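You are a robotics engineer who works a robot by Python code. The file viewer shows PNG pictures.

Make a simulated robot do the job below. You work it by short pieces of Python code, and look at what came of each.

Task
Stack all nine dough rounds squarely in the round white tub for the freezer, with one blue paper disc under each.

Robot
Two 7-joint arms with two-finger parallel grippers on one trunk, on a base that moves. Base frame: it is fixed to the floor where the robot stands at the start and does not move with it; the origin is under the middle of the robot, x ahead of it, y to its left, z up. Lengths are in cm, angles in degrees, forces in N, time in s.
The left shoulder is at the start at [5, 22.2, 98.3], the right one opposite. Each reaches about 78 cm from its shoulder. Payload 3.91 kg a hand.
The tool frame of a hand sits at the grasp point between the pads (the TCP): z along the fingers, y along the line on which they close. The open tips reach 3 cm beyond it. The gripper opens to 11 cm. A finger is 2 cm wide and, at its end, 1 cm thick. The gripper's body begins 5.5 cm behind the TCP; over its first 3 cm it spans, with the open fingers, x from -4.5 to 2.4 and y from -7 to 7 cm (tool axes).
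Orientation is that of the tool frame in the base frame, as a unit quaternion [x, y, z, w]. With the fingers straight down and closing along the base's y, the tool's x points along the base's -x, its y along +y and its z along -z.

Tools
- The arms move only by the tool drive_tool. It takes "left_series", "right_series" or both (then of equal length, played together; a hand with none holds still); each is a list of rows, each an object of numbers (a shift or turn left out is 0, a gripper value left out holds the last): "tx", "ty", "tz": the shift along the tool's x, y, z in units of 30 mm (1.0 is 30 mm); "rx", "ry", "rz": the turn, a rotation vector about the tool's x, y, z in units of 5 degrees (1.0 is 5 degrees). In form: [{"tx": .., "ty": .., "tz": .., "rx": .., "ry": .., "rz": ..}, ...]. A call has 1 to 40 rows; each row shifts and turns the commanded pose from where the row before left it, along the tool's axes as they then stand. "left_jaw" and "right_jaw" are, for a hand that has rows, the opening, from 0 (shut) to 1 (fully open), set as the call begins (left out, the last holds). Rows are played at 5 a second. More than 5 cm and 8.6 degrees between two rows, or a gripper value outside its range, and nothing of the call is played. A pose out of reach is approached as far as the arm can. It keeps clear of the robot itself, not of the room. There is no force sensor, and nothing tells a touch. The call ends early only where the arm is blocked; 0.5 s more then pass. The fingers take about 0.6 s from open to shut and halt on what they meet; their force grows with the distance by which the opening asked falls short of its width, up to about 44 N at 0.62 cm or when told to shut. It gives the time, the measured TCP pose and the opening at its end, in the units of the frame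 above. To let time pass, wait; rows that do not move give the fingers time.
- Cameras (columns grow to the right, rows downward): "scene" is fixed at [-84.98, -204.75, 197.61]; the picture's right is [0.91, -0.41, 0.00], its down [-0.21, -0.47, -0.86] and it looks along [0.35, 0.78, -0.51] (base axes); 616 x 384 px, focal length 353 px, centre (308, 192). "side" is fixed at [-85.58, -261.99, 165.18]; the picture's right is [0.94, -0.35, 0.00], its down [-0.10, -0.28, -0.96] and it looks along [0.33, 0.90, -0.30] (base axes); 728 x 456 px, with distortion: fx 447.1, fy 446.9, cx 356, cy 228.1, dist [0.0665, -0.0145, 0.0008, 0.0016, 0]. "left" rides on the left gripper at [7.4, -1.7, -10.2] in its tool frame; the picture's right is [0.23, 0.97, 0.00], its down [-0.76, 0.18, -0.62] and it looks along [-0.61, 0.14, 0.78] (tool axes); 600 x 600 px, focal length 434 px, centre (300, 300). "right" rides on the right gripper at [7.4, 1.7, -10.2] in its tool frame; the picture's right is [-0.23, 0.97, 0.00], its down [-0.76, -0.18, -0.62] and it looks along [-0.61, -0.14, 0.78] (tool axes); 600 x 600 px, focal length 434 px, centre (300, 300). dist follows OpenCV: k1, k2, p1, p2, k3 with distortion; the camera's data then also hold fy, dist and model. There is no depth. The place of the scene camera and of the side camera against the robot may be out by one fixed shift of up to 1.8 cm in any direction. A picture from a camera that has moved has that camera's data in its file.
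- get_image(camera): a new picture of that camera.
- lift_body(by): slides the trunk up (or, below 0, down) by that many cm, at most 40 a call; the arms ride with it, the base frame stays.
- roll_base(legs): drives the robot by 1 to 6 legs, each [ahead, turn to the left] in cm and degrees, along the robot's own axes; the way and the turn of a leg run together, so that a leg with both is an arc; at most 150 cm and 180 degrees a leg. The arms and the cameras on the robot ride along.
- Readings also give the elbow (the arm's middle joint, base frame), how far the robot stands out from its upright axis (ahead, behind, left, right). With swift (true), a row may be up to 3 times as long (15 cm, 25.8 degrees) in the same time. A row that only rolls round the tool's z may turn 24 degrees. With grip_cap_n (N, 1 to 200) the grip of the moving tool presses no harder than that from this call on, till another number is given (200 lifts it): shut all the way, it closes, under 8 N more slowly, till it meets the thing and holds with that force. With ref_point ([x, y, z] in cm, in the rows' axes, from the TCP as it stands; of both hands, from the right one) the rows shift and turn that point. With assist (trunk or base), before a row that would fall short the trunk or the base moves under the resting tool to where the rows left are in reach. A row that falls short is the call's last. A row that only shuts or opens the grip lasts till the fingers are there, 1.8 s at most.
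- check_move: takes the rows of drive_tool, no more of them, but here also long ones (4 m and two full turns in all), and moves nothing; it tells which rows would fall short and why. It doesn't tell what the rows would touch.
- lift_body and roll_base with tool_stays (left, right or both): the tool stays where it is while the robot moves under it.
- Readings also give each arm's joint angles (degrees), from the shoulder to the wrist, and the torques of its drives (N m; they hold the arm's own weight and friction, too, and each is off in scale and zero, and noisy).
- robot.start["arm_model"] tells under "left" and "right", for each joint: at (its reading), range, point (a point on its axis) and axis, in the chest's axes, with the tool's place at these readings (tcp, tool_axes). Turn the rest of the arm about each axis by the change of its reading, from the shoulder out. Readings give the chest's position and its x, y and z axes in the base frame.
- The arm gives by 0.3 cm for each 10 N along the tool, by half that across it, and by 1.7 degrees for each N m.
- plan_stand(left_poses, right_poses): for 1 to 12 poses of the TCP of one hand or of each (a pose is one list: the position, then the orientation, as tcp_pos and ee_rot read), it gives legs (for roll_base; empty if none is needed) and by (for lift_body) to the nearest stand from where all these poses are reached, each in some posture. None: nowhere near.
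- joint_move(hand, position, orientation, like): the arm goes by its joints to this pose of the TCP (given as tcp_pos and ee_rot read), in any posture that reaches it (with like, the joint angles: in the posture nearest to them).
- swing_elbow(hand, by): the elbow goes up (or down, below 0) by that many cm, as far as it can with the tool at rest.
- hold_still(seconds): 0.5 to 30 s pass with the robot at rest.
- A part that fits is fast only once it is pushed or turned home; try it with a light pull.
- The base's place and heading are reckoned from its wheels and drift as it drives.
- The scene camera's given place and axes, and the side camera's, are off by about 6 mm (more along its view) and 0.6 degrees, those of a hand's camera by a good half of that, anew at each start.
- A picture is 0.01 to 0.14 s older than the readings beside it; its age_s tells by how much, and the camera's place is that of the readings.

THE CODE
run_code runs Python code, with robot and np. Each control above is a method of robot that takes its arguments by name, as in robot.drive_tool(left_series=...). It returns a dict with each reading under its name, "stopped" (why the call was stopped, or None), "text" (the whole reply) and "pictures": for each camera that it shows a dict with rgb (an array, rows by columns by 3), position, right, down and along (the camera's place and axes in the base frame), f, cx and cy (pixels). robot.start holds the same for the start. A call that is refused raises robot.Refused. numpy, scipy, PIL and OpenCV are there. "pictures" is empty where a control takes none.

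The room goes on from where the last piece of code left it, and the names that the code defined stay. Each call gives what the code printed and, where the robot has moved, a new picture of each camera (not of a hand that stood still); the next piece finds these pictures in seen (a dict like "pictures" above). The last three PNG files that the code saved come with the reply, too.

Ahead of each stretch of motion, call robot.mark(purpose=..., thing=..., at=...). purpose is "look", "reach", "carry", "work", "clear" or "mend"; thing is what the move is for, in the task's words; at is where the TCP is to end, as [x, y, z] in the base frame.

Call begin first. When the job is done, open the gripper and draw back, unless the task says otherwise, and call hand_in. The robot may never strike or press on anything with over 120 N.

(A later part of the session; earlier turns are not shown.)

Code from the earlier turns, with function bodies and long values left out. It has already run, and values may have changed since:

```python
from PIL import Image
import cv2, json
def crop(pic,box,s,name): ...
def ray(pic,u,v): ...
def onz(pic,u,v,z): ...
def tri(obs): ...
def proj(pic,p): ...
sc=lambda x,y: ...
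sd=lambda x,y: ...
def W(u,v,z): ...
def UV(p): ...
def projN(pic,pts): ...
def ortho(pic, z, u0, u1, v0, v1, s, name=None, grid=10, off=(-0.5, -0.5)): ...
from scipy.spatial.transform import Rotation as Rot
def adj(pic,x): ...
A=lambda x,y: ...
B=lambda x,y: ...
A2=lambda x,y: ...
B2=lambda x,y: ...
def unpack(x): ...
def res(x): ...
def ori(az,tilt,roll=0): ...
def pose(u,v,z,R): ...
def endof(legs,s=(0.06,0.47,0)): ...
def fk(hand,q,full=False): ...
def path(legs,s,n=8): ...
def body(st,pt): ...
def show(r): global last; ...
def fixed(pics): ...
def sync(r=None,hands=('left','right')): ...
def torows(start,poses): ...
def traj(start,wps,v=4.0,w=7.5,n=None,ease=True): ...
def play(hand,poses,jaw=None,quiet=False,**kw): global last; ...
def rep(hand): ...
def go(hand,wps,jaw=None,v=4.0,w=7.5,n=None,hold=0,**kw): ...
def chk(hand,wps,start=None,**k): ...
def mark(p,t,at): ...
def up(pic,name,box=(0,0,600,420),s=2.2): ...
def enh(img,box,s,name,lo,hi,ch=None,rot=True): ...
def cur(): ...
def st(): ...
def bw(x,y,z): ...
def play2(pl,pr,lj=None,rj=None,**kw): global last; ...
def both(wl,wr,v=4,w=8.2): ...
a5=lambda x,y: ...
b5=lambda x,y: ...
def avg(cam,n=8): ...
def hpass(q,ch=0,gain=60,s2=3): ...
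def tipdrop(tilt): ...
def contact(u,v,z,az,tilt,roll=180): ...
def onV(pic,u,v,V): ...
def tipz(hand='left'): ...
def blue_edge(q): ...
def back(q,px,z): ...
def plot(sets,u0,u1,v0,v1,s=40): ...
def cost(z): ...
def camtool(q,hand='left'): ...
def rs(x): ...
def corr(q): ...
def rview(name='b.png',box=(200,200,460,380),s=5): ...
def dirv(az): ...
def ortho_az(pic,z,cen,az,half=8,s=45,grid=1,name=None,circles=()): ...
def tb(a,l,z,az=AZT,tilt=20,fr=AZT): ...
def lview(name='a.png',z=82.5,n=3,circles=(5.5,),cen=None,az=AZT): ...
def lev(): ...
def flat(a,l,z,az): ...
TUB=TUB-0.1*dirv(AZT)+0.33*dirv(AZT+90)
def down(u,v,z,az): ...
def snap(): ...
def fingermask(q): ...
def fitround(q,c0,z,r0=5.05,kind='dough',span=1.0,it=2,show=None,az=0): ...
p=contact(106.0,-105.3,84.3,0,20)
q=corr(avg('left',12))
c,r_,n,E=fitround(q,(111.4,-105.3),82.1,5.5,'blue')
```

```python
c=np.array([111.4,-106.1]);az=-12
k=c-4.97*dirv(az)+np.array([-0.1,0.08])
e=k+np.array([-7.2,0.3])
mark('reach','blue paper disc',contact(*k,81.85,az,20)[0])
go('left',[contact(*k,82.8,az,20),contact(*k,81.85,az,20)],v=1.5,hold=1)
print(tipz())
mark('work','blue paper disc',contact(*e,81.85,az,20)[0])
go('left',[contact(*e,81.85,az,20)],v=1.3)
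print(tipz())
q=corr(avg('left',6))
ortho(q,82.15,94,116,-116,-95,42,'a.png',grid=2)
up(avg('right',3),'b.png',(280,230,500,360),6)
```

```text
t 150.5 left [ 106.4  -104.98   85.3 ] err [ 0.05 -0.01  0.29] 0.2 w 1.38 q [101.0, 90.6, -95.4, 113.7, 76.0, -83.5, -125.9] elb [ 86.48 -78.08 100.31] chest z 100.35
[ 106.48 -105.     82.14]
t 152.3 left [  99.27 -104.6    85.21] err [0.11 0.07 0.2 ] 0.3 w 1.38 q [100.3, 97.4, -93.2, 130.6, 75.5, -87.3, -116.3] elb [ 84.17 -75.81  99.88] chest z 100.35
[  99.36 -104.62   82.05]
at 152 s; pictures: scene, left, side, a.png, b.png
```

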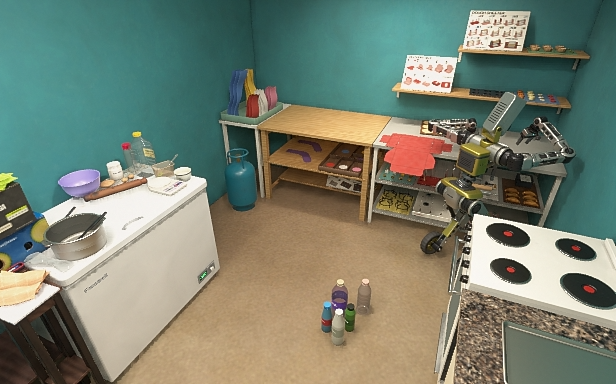

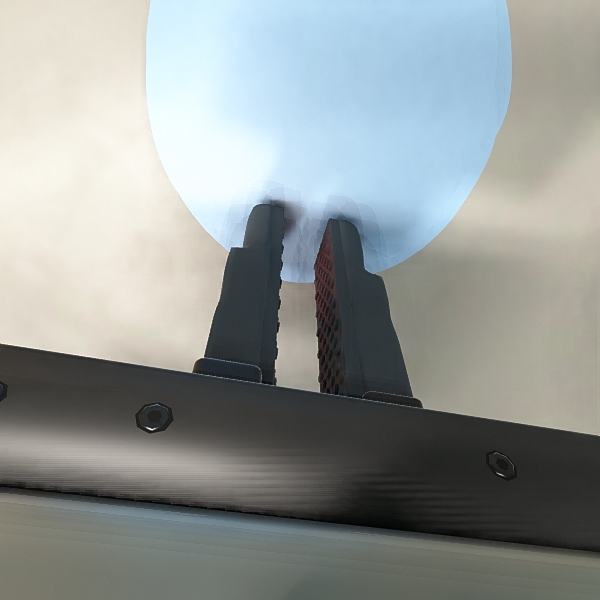

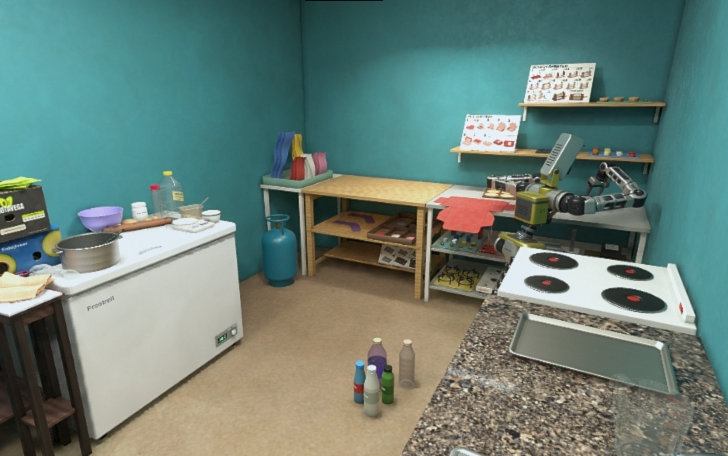

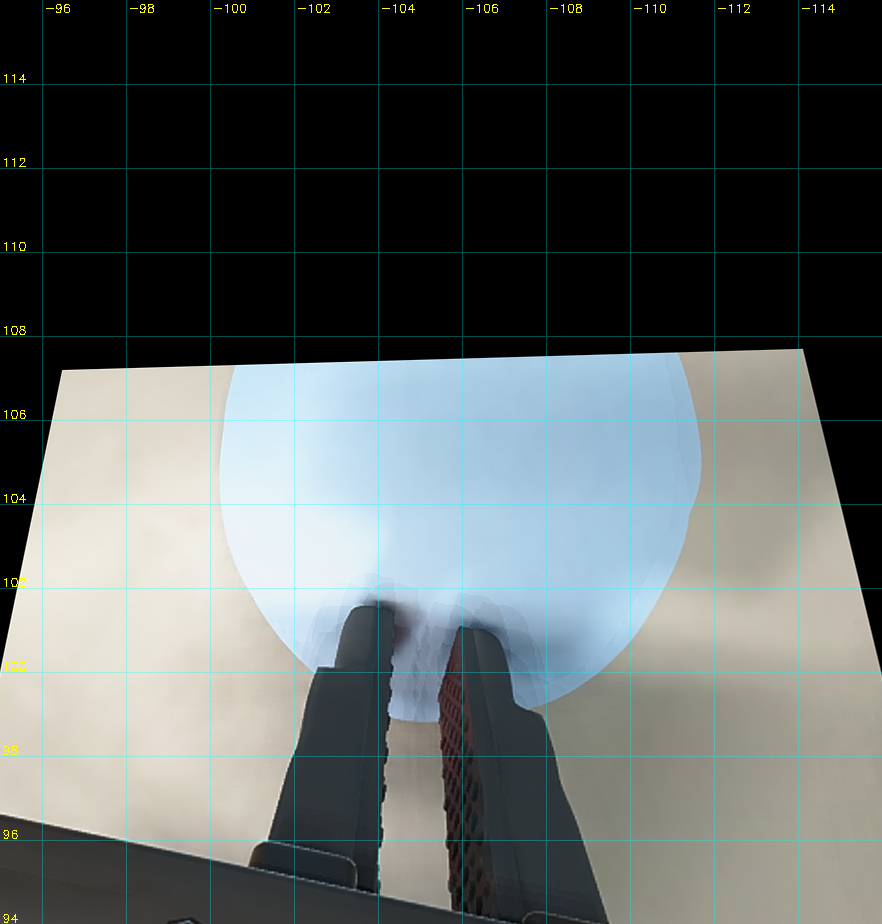

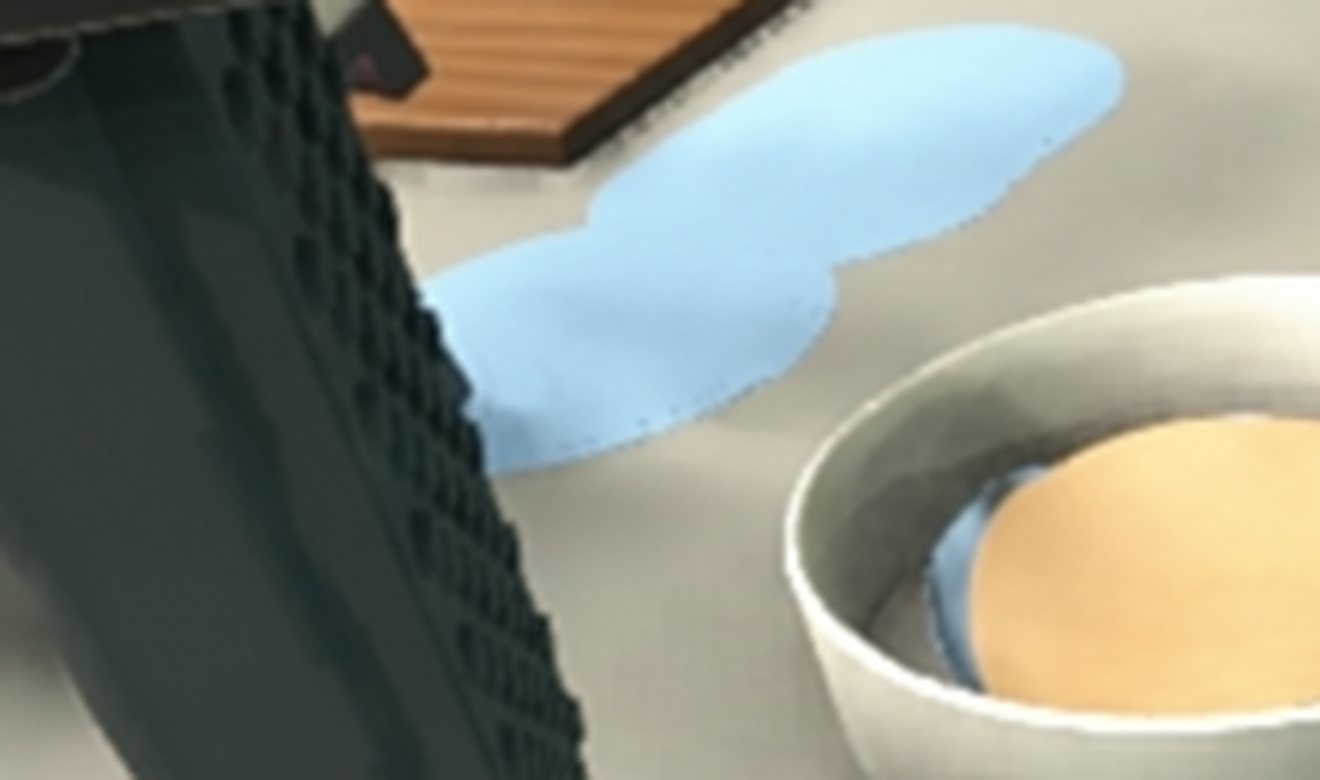

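```python
q=corr(avg('left',24))
ortho(hpass(q,0,70,2.5),82.1,97,109,-113,-99,75,'a.png',grid=1)
qr=avg('right',16)
up(hpass(qr,0,25,2),'b.png',(300,270,440,360),9)
ortho(qr,82.1,96,128,-116,-95,30,'c.png',grid=2)
```

```text
at 152 s; pictures: a.png, b.png, c.png
```

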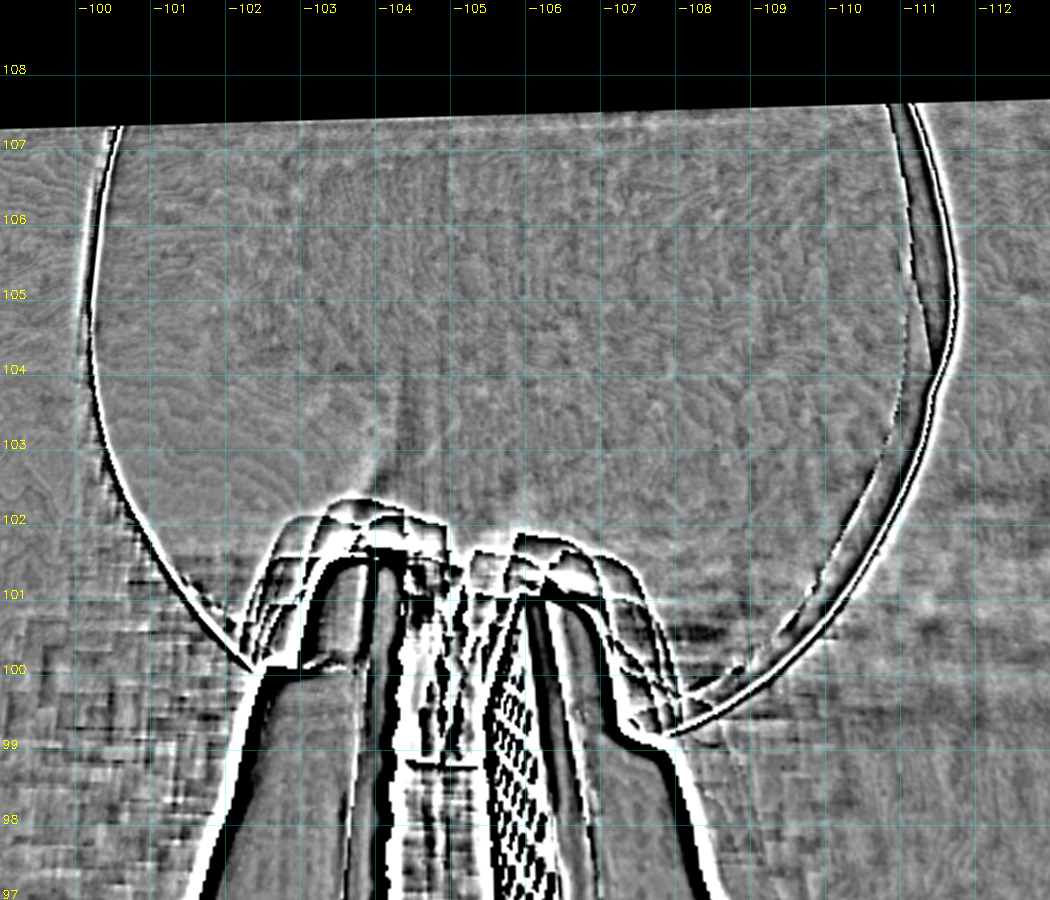

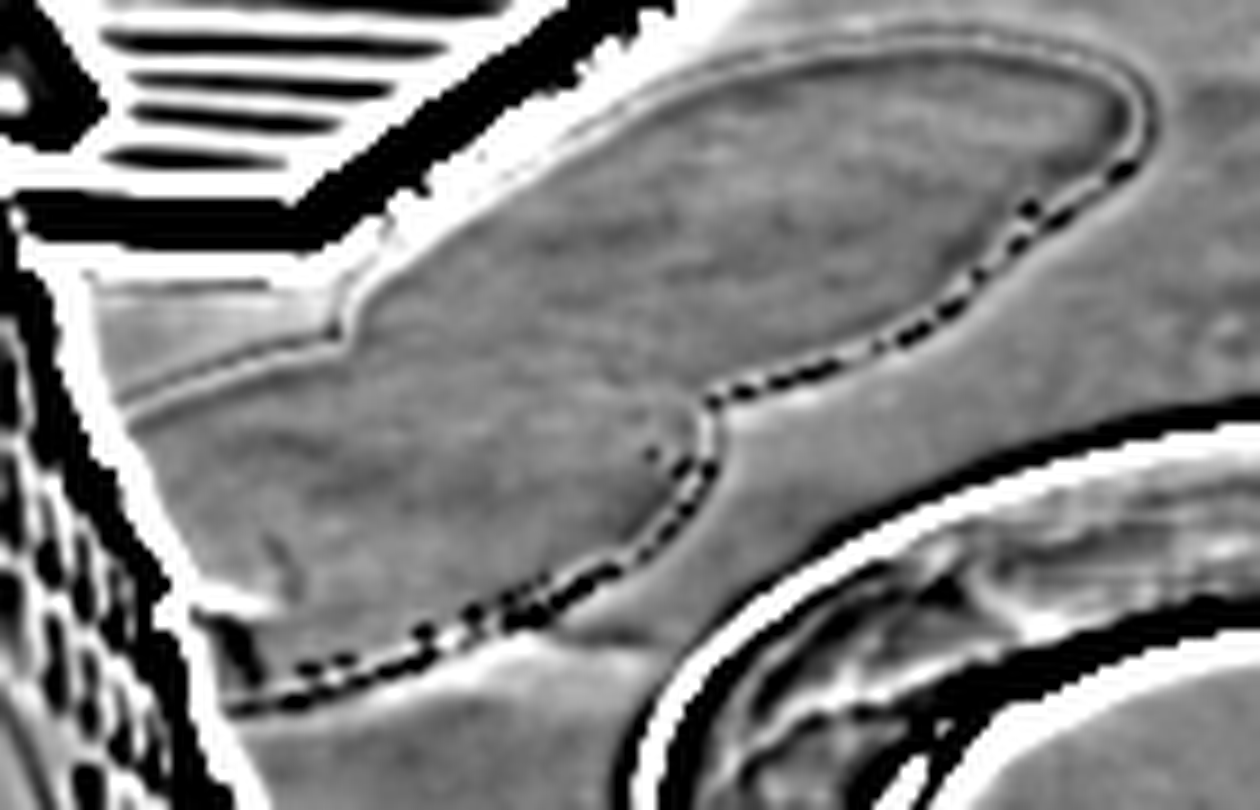

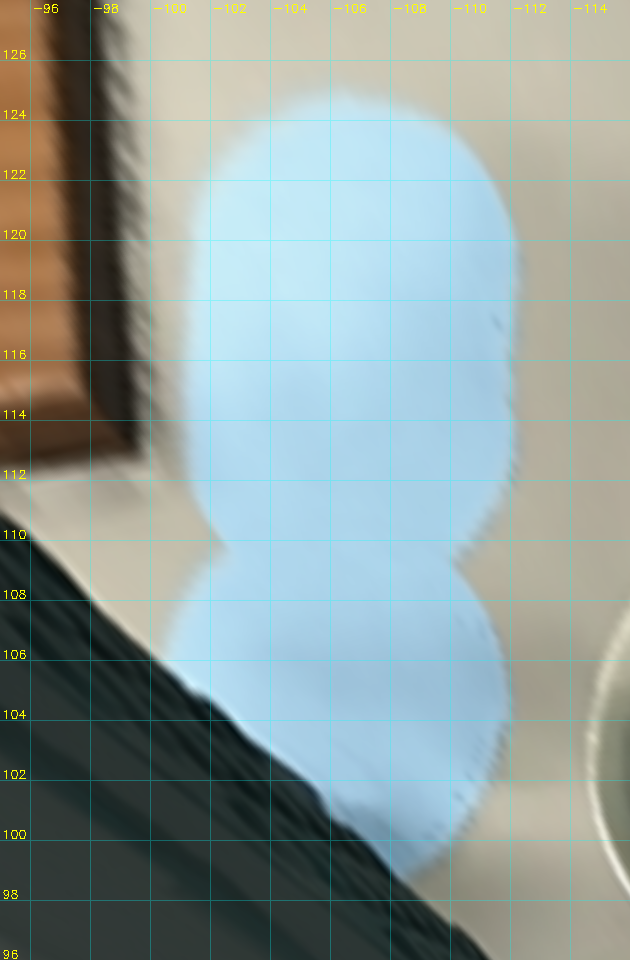

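```python
p=down(104.5,-105.6,86.2,20)
mark('mend','blue paper disc',p[0])
go('left',[contact(99.3,-104.6,82.9,-12,20)],v=2)
go('left',[p],jaw=1.0,v=3)
q=corr(avg('left',30));qp=q
ortho(hpass(q,0,70,2.5),82.1,97,114,-114,-98,65,'a.png',grid=1)
ortho(q,82.1,97,114,-114,-98,55,'b.png',grid=0)
```

```text
t 152.9 left [  99.2  -104.61   86.12] err [-0.01 -0.03  0.06] 0.2 w 1.38 q [101.0, 97.0, -91.7, 129.9, 77.1, -89.0, -117.0] elb [ 84.39 -76.17  99.97] chest z 100.34
t 154.9 left [ 104.48 -105.78   89.23] err [-0.02 -0.18  0.03] 0.2 w 10.95 q [103.2, 81.4, -90.2, 99.7, 94.4, -102.4, -98.4] elb [ 89.53 -81.71 101.89] chest z 100.6
at 155 s; pictures: scene, left, side, a.png, b.png
```

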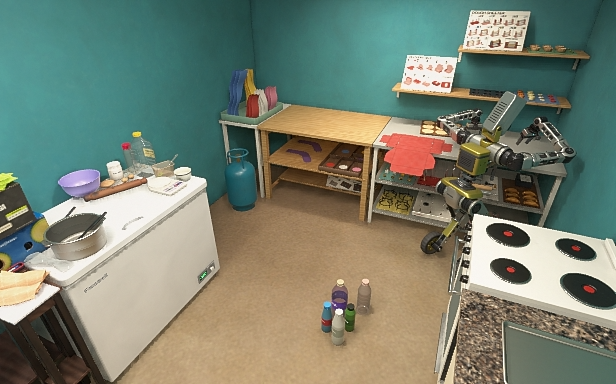

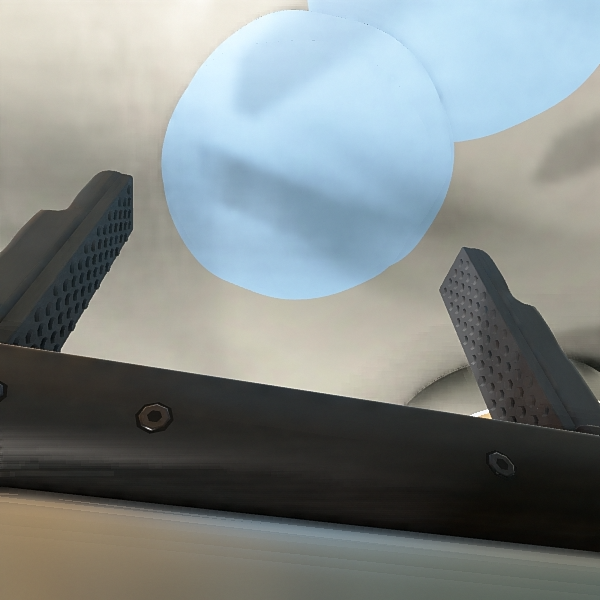

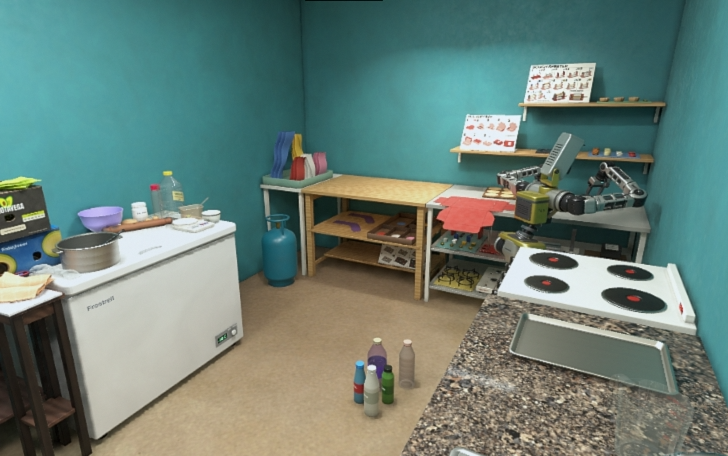

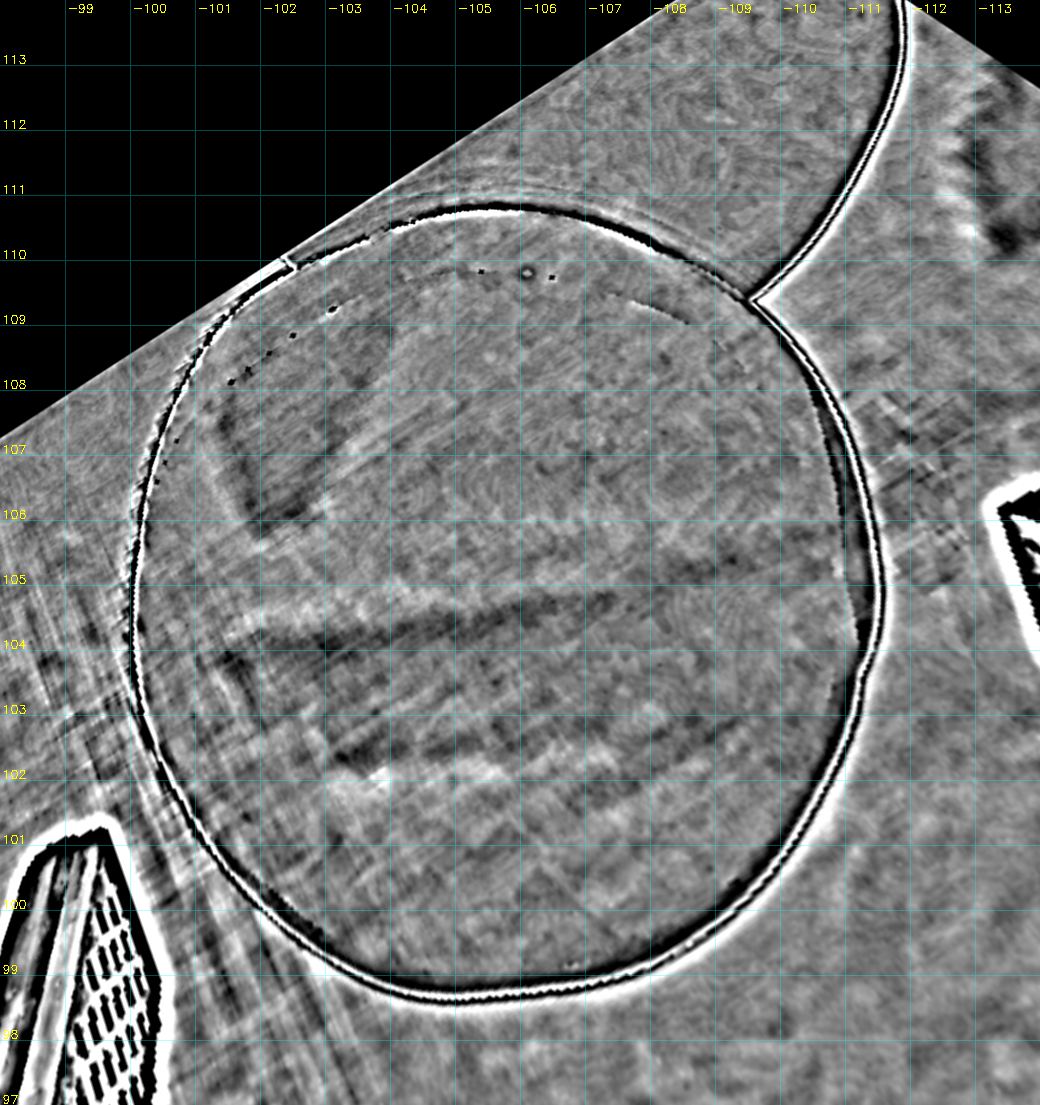

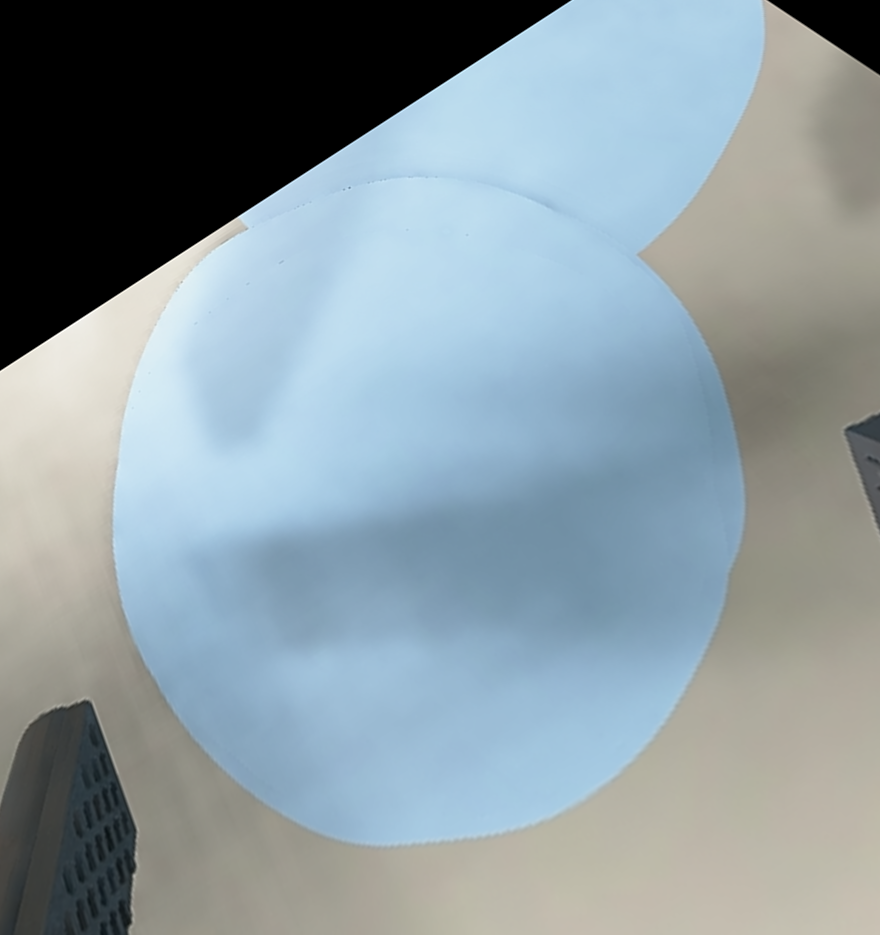

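```python
q=corr(avg('left',60));qp=q
f=q['f32'];g=f.mean(2)
m=(f[...,2]-f[...,0]>25).astype('u1');m=cv2.erode(m,np.ones((3,3),'u1')).astype('f4')
def nb(g,m,s): return cv2.GaussianBlur(g*m,(0,0),s)/np.maximum(cv2.GaussianBlur(m,(0,0),s),1e-3)
def mhp(q,s=4,gain=70):
    f=q['f32'];g=f.mean(2)
    m=(f[...,2]-f[...,0]>25).astype('u1');m=cv2.erode(m,np.ones((5,5),'u1')).astype('f4')
    h=(nb(g,m,.5)-nb(g,m,s))*m
    t=dict(q);im=np.repeat(np.clip(128+h*gain,0,255).astype('u1')[...,None],3,2);im[m==0]=(q['rgb'][m==0]*.6).astype('u1');t['rgb']=im;return t
ortho(mhp(qp),82.1,97.5,112,-113,-99,75,'a.png',grid=1)
crop(mhp(qp),(300,60,480,310),5,'b.png')
crop(qp,(300,60,480,310),5,'c.png')
```

```text
at 155 s; pictures: a.png, b.png, c.png
```

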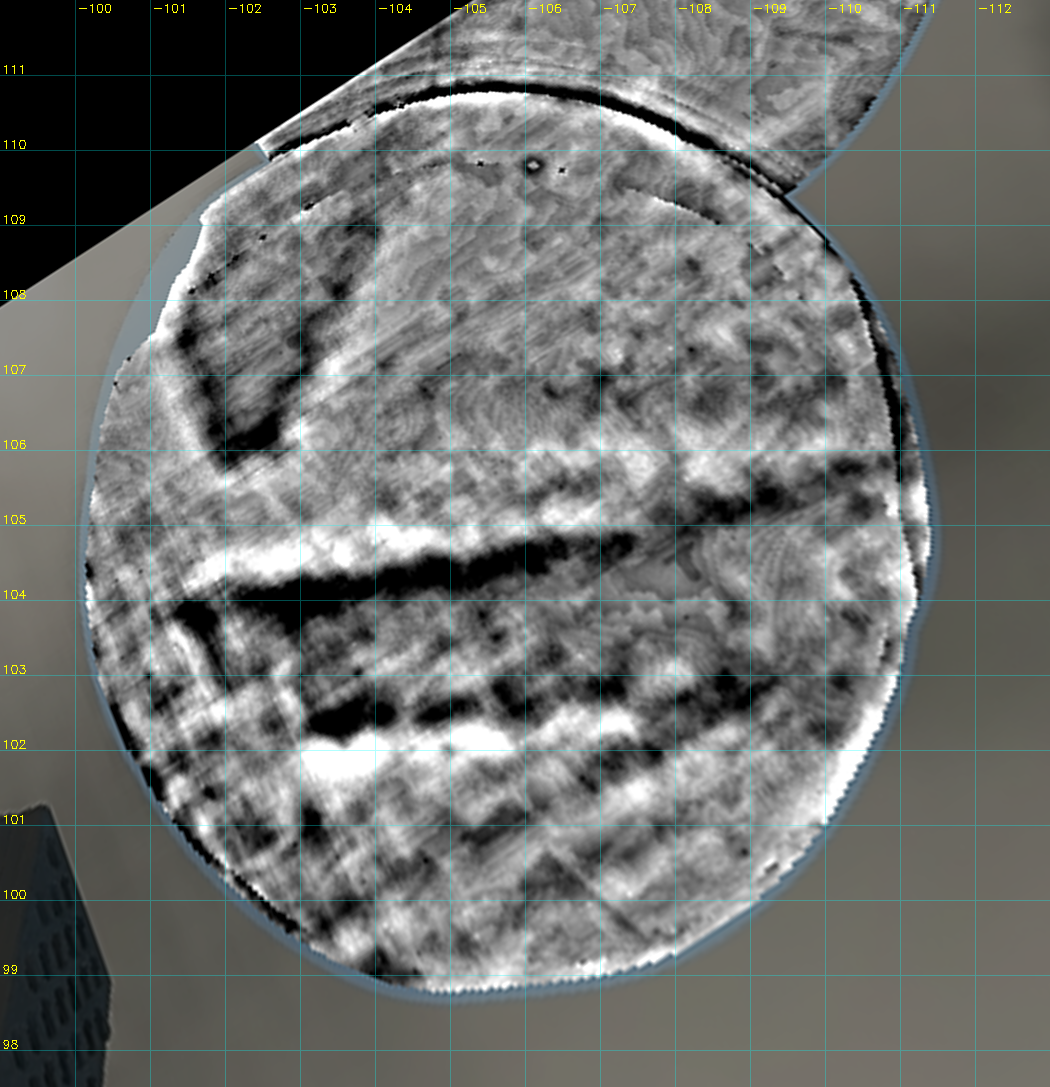

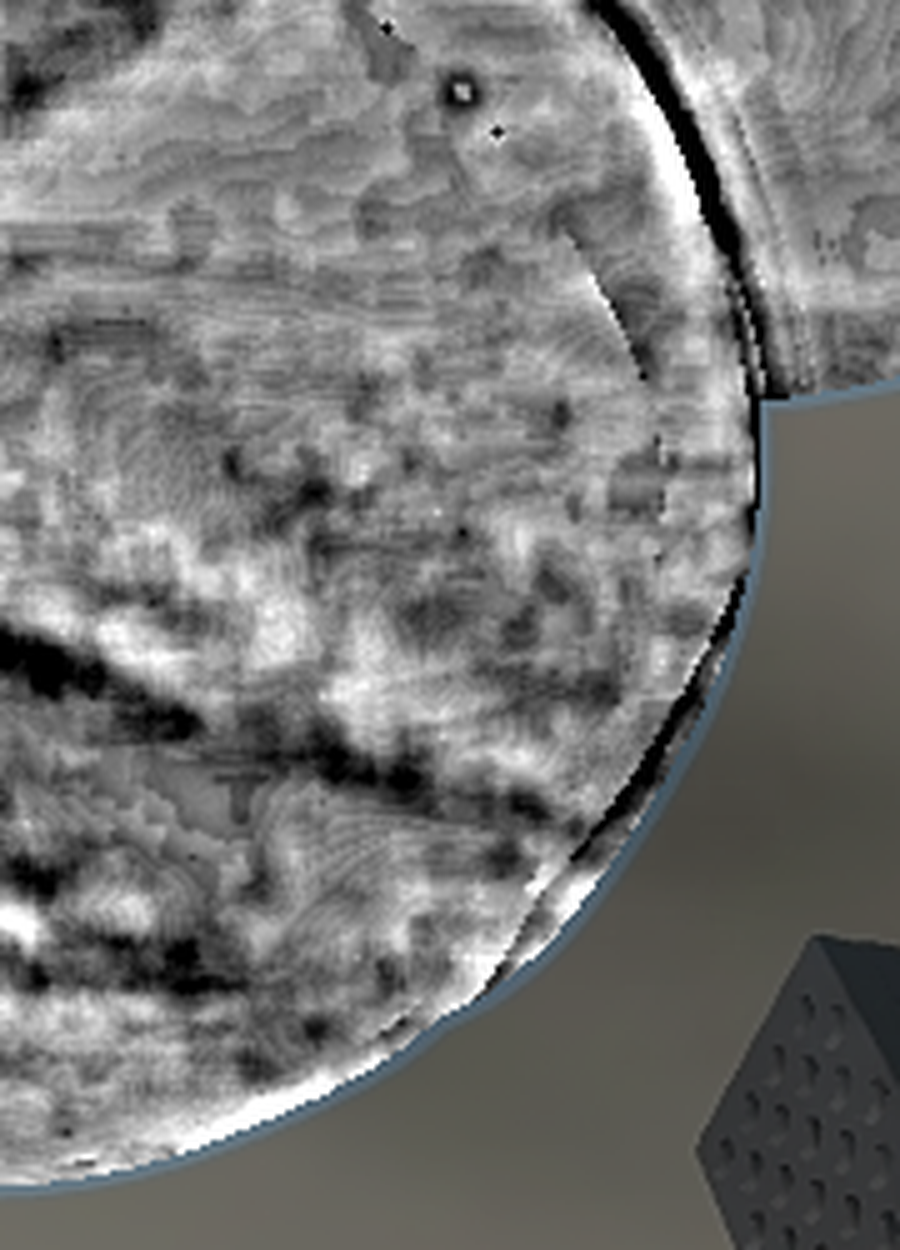

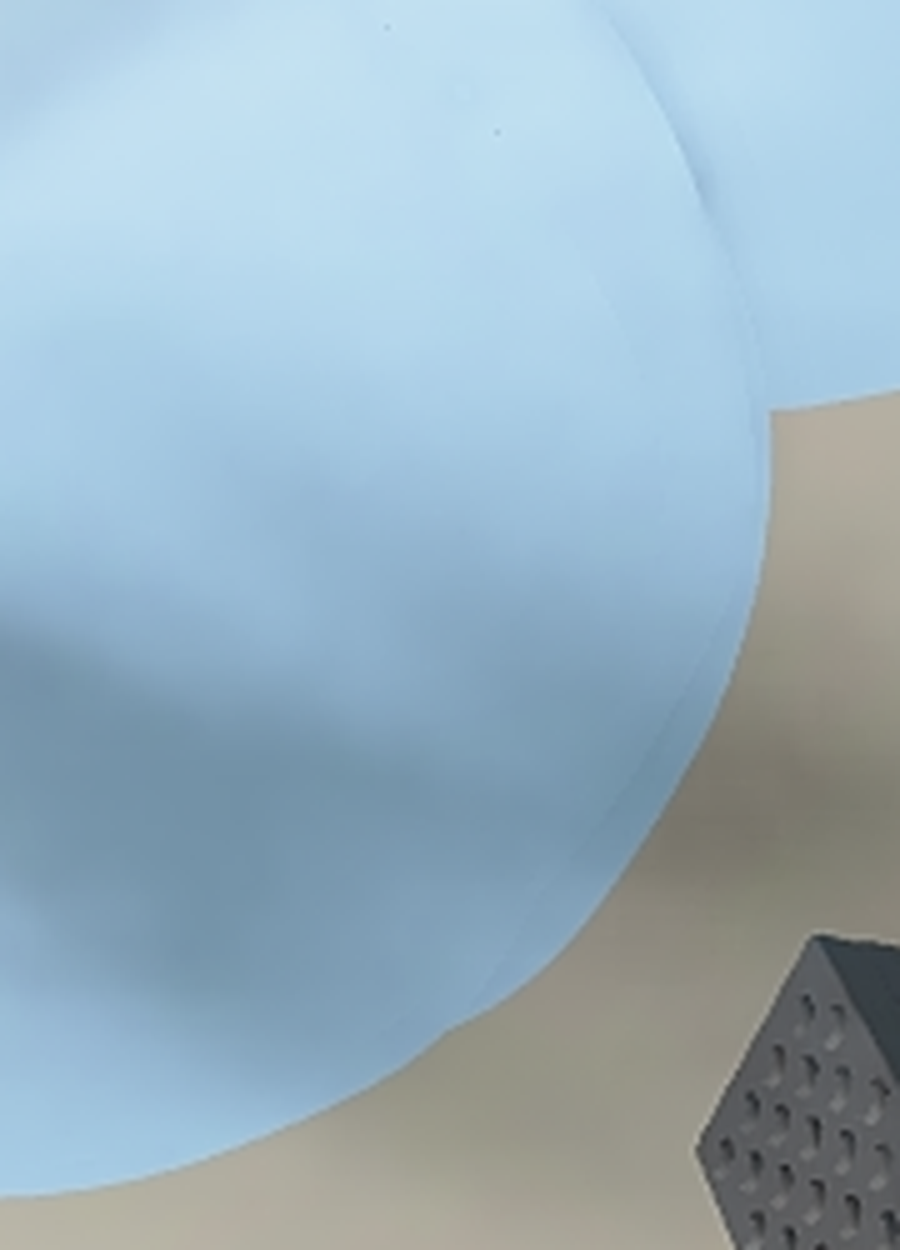

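```python
a=down(103.2,-105.55,81.92,88);b=down(96.4,-105.55,81.92,88)
mark('mend','blue paper disc',b[0])
go('left',[down(103.2,-105.55,83.2,88),a],jaw=0.18,v=2,w=8,hold=1)
print(lev())
go('left',[b],v=1.3)
q=corr(avg('left',20))
ortho(mhp(q,3),82.1,89,112,-114,-97,48,'a.png',grid=1)
qr=avg('right',4)
up(qr,'b.png',(280,230,500,360),6)
```

```text
t 157.5 left [ 103.26 -105.69   85.17] err [ 0.06 -0.14  0.25] 0.3 w 1.95 q [95.8, 84.4, -89.4, 105.0, 92.1, -95.8, -28.3] elb [ 89.05 -80.79 101.1 ] chest z 100.61
0.2
t 159.3 left [  96.37 -105.74   85.13] err [-0.03 -0.19  0.21] 0.3 w 1.94 q [95.2, 89.8, -87.7, 121.4, 93.7, -96.2, -17.3] elb [ 87.16 -78.73 100.91] chest z 100.6
at 159 s; pictures: scene, left, side, a.png, b.png
```

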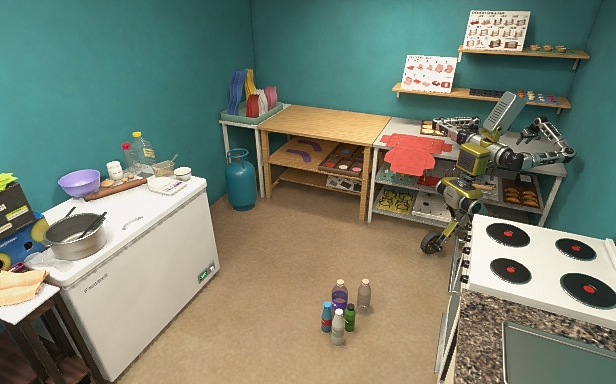

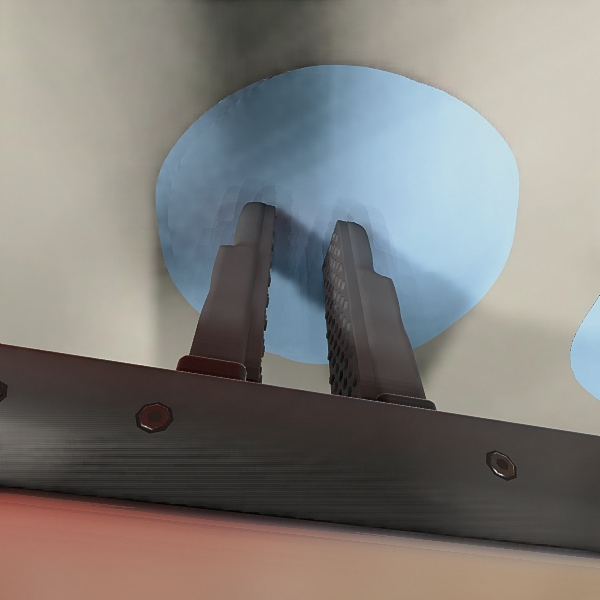

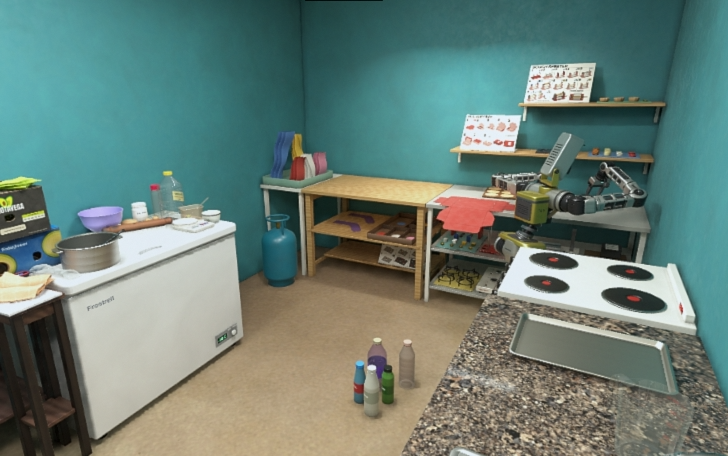

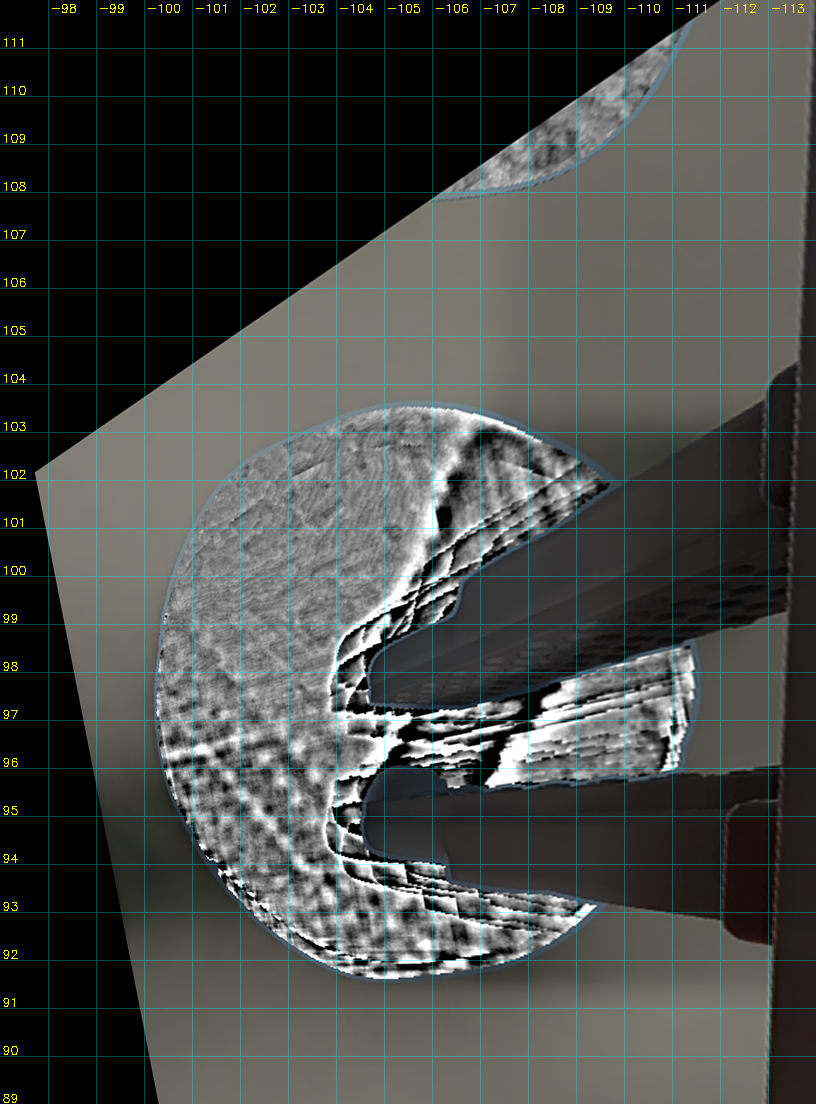

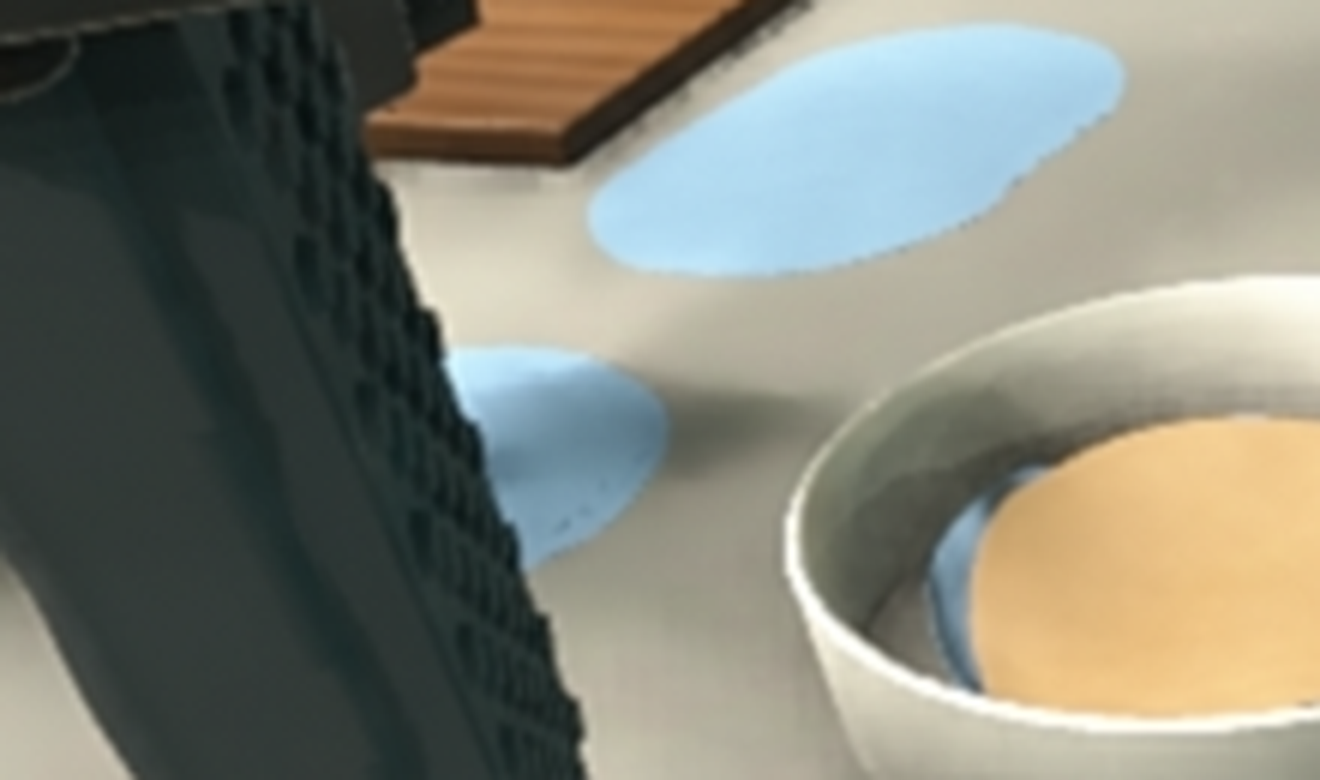

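```python
def dn(u,v,z,az,rx=0.,tilt=0.):
    R=ori(az,tilt,180)*Rot.from_euler('x',np.radians(rx))
    return (W(u,v,z)-R.apply([0,0,3]),R)
uc=102.95-1.98
mark('mend','blue paper disc',dn(uc,-105.5,81.85,90,.5)[0])
go('left',[dn(96.6,-105.55,82.7,88)],v=2,quiet=True)
go('left',[dn(uc-.5,-105.5,82.9,90,.5),dn(uc,-105.5,82.45,90,.5)],jaw=0.36,v=2)
print(lev())
q=corr(avg('left',20))
ortho(mhp(q,3),82.1,96,106,-112,-99,80,'a.png',grid=1)
ortho(q,82.4,96,106,-112,-99,80,'b.png',grid=1)
```

```text
t 161.2 left [ 101.22 -105.57   85.56] err [ 0.22 -0.07  0.11] 0.3 w 3.93 q [94.3, 86.0, -86.8, 109.6, 93.5, -97.3, -23.0] elb [ 87.86 -80.24 101.22] chest z 100.6
-0.72
at 161 s; pictures: scene, left, side, a.png, b.png
```

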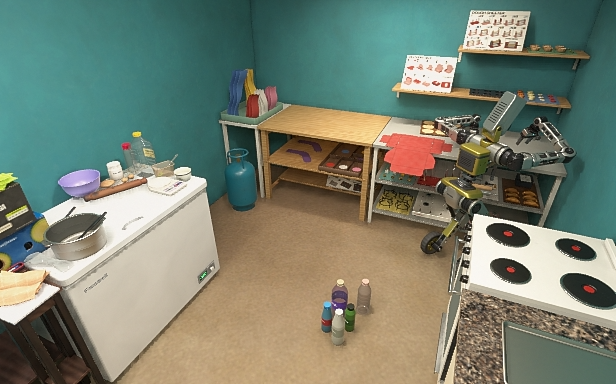

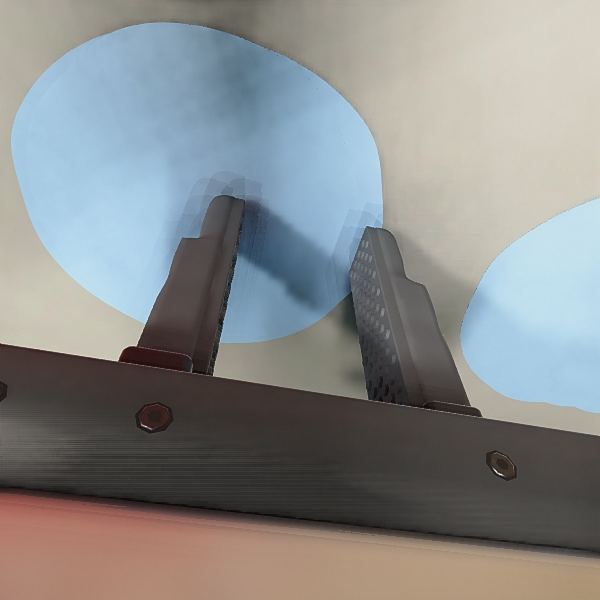

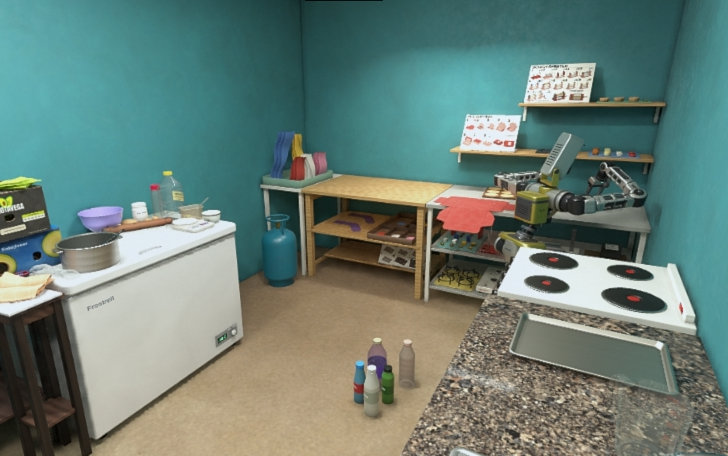

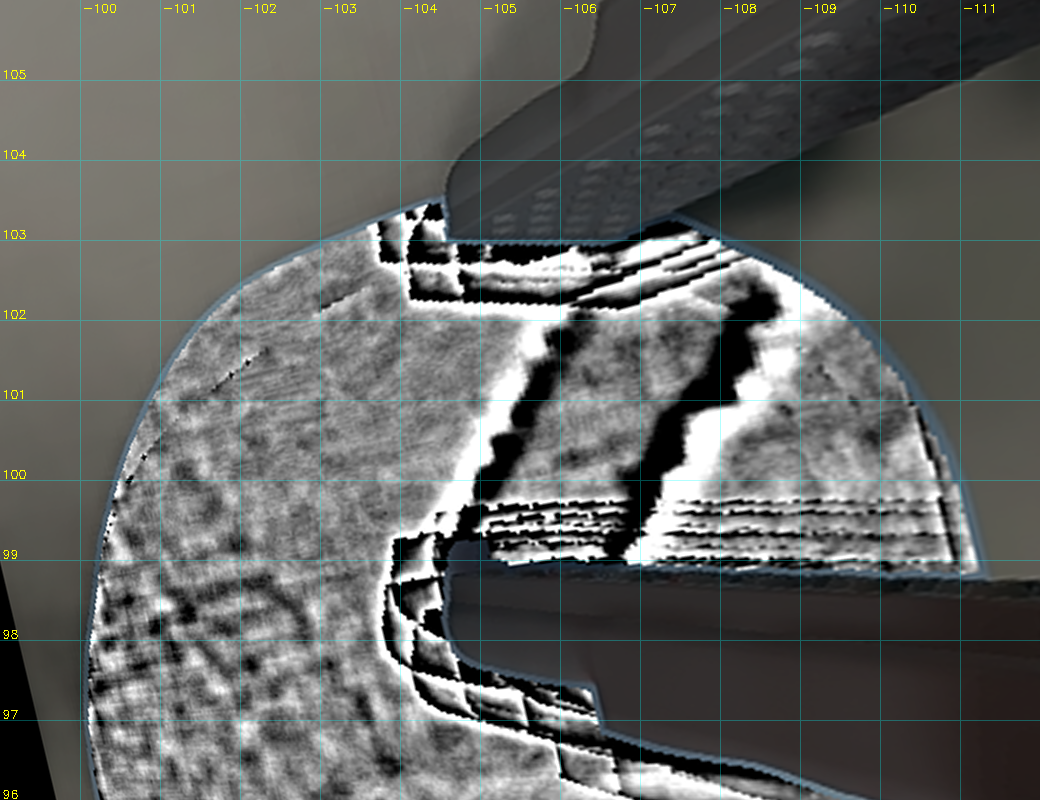

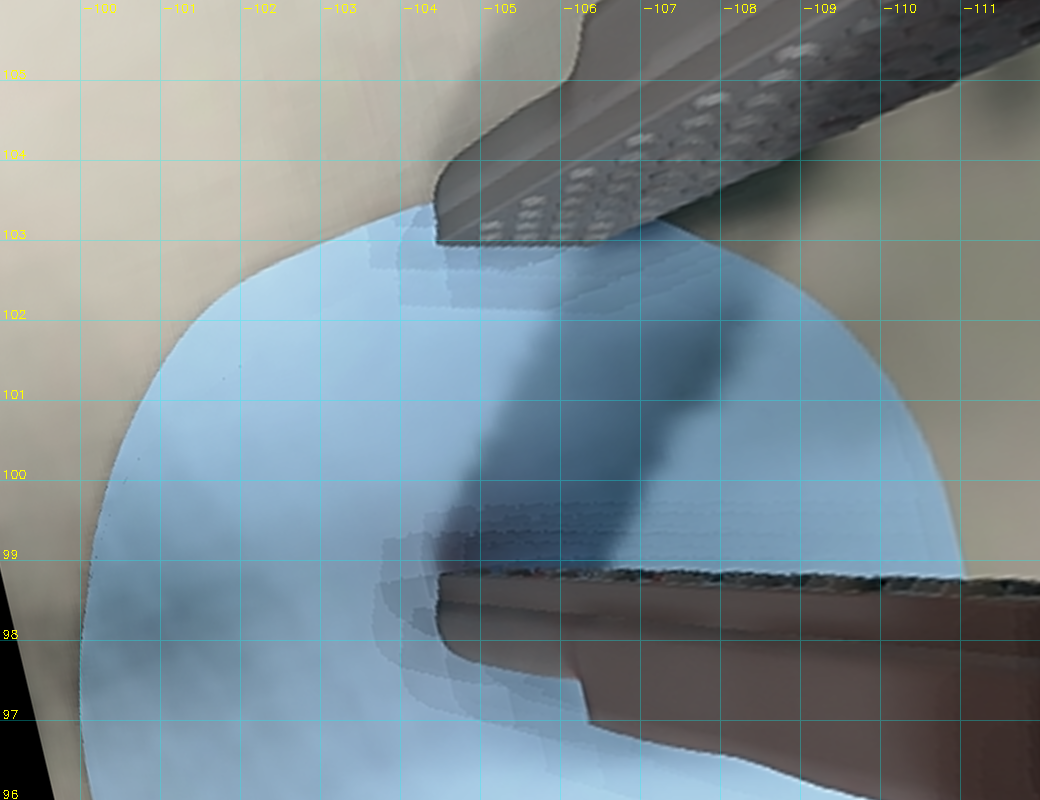

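```python
mark('mend','blue paper disc',dn(uc,-105.5,81.85,90,.3)[0])
go('left',[dn(uc,-105.5,81.85,90,.3)],v=1,hold=1);print(lev())
go('left',[dn(uc,-105.5,81.85,90,.3)],jaw=0.55,hold=1);print(lev())
q=corr(avg('left',20))
ortho(mhp(q,3),82.1,89,110,-113,-98,50,'a.png',grid=1)
up(avg('right',4),'b.png',(280,230,500,360),6)
```

```text
t 161.8 left [ 101.2  -105.56   85.2 ] err [ 0.21 -0.06  0.35] 0.3 w 3.93 q [93.7, 86.2, -87.0, 109.8, 93.1, -96.3, -23.0] elb [ 88.1  -80.19 100.99] chest z 100.61
-0.57
t 162.6 left [ 101.22 -105.58   85.18] err [ 0.24 -0.08  0.33] 0.5 w 6.03 q [93.7, 86.2, -87.0, 109.7, 93.2, -96.2, -23.1] elb [ 88.1  -80.19 100.99] chest z 100.6
-0.63
at 163 s; pictures: scene, left, side, a.png, b.png
```

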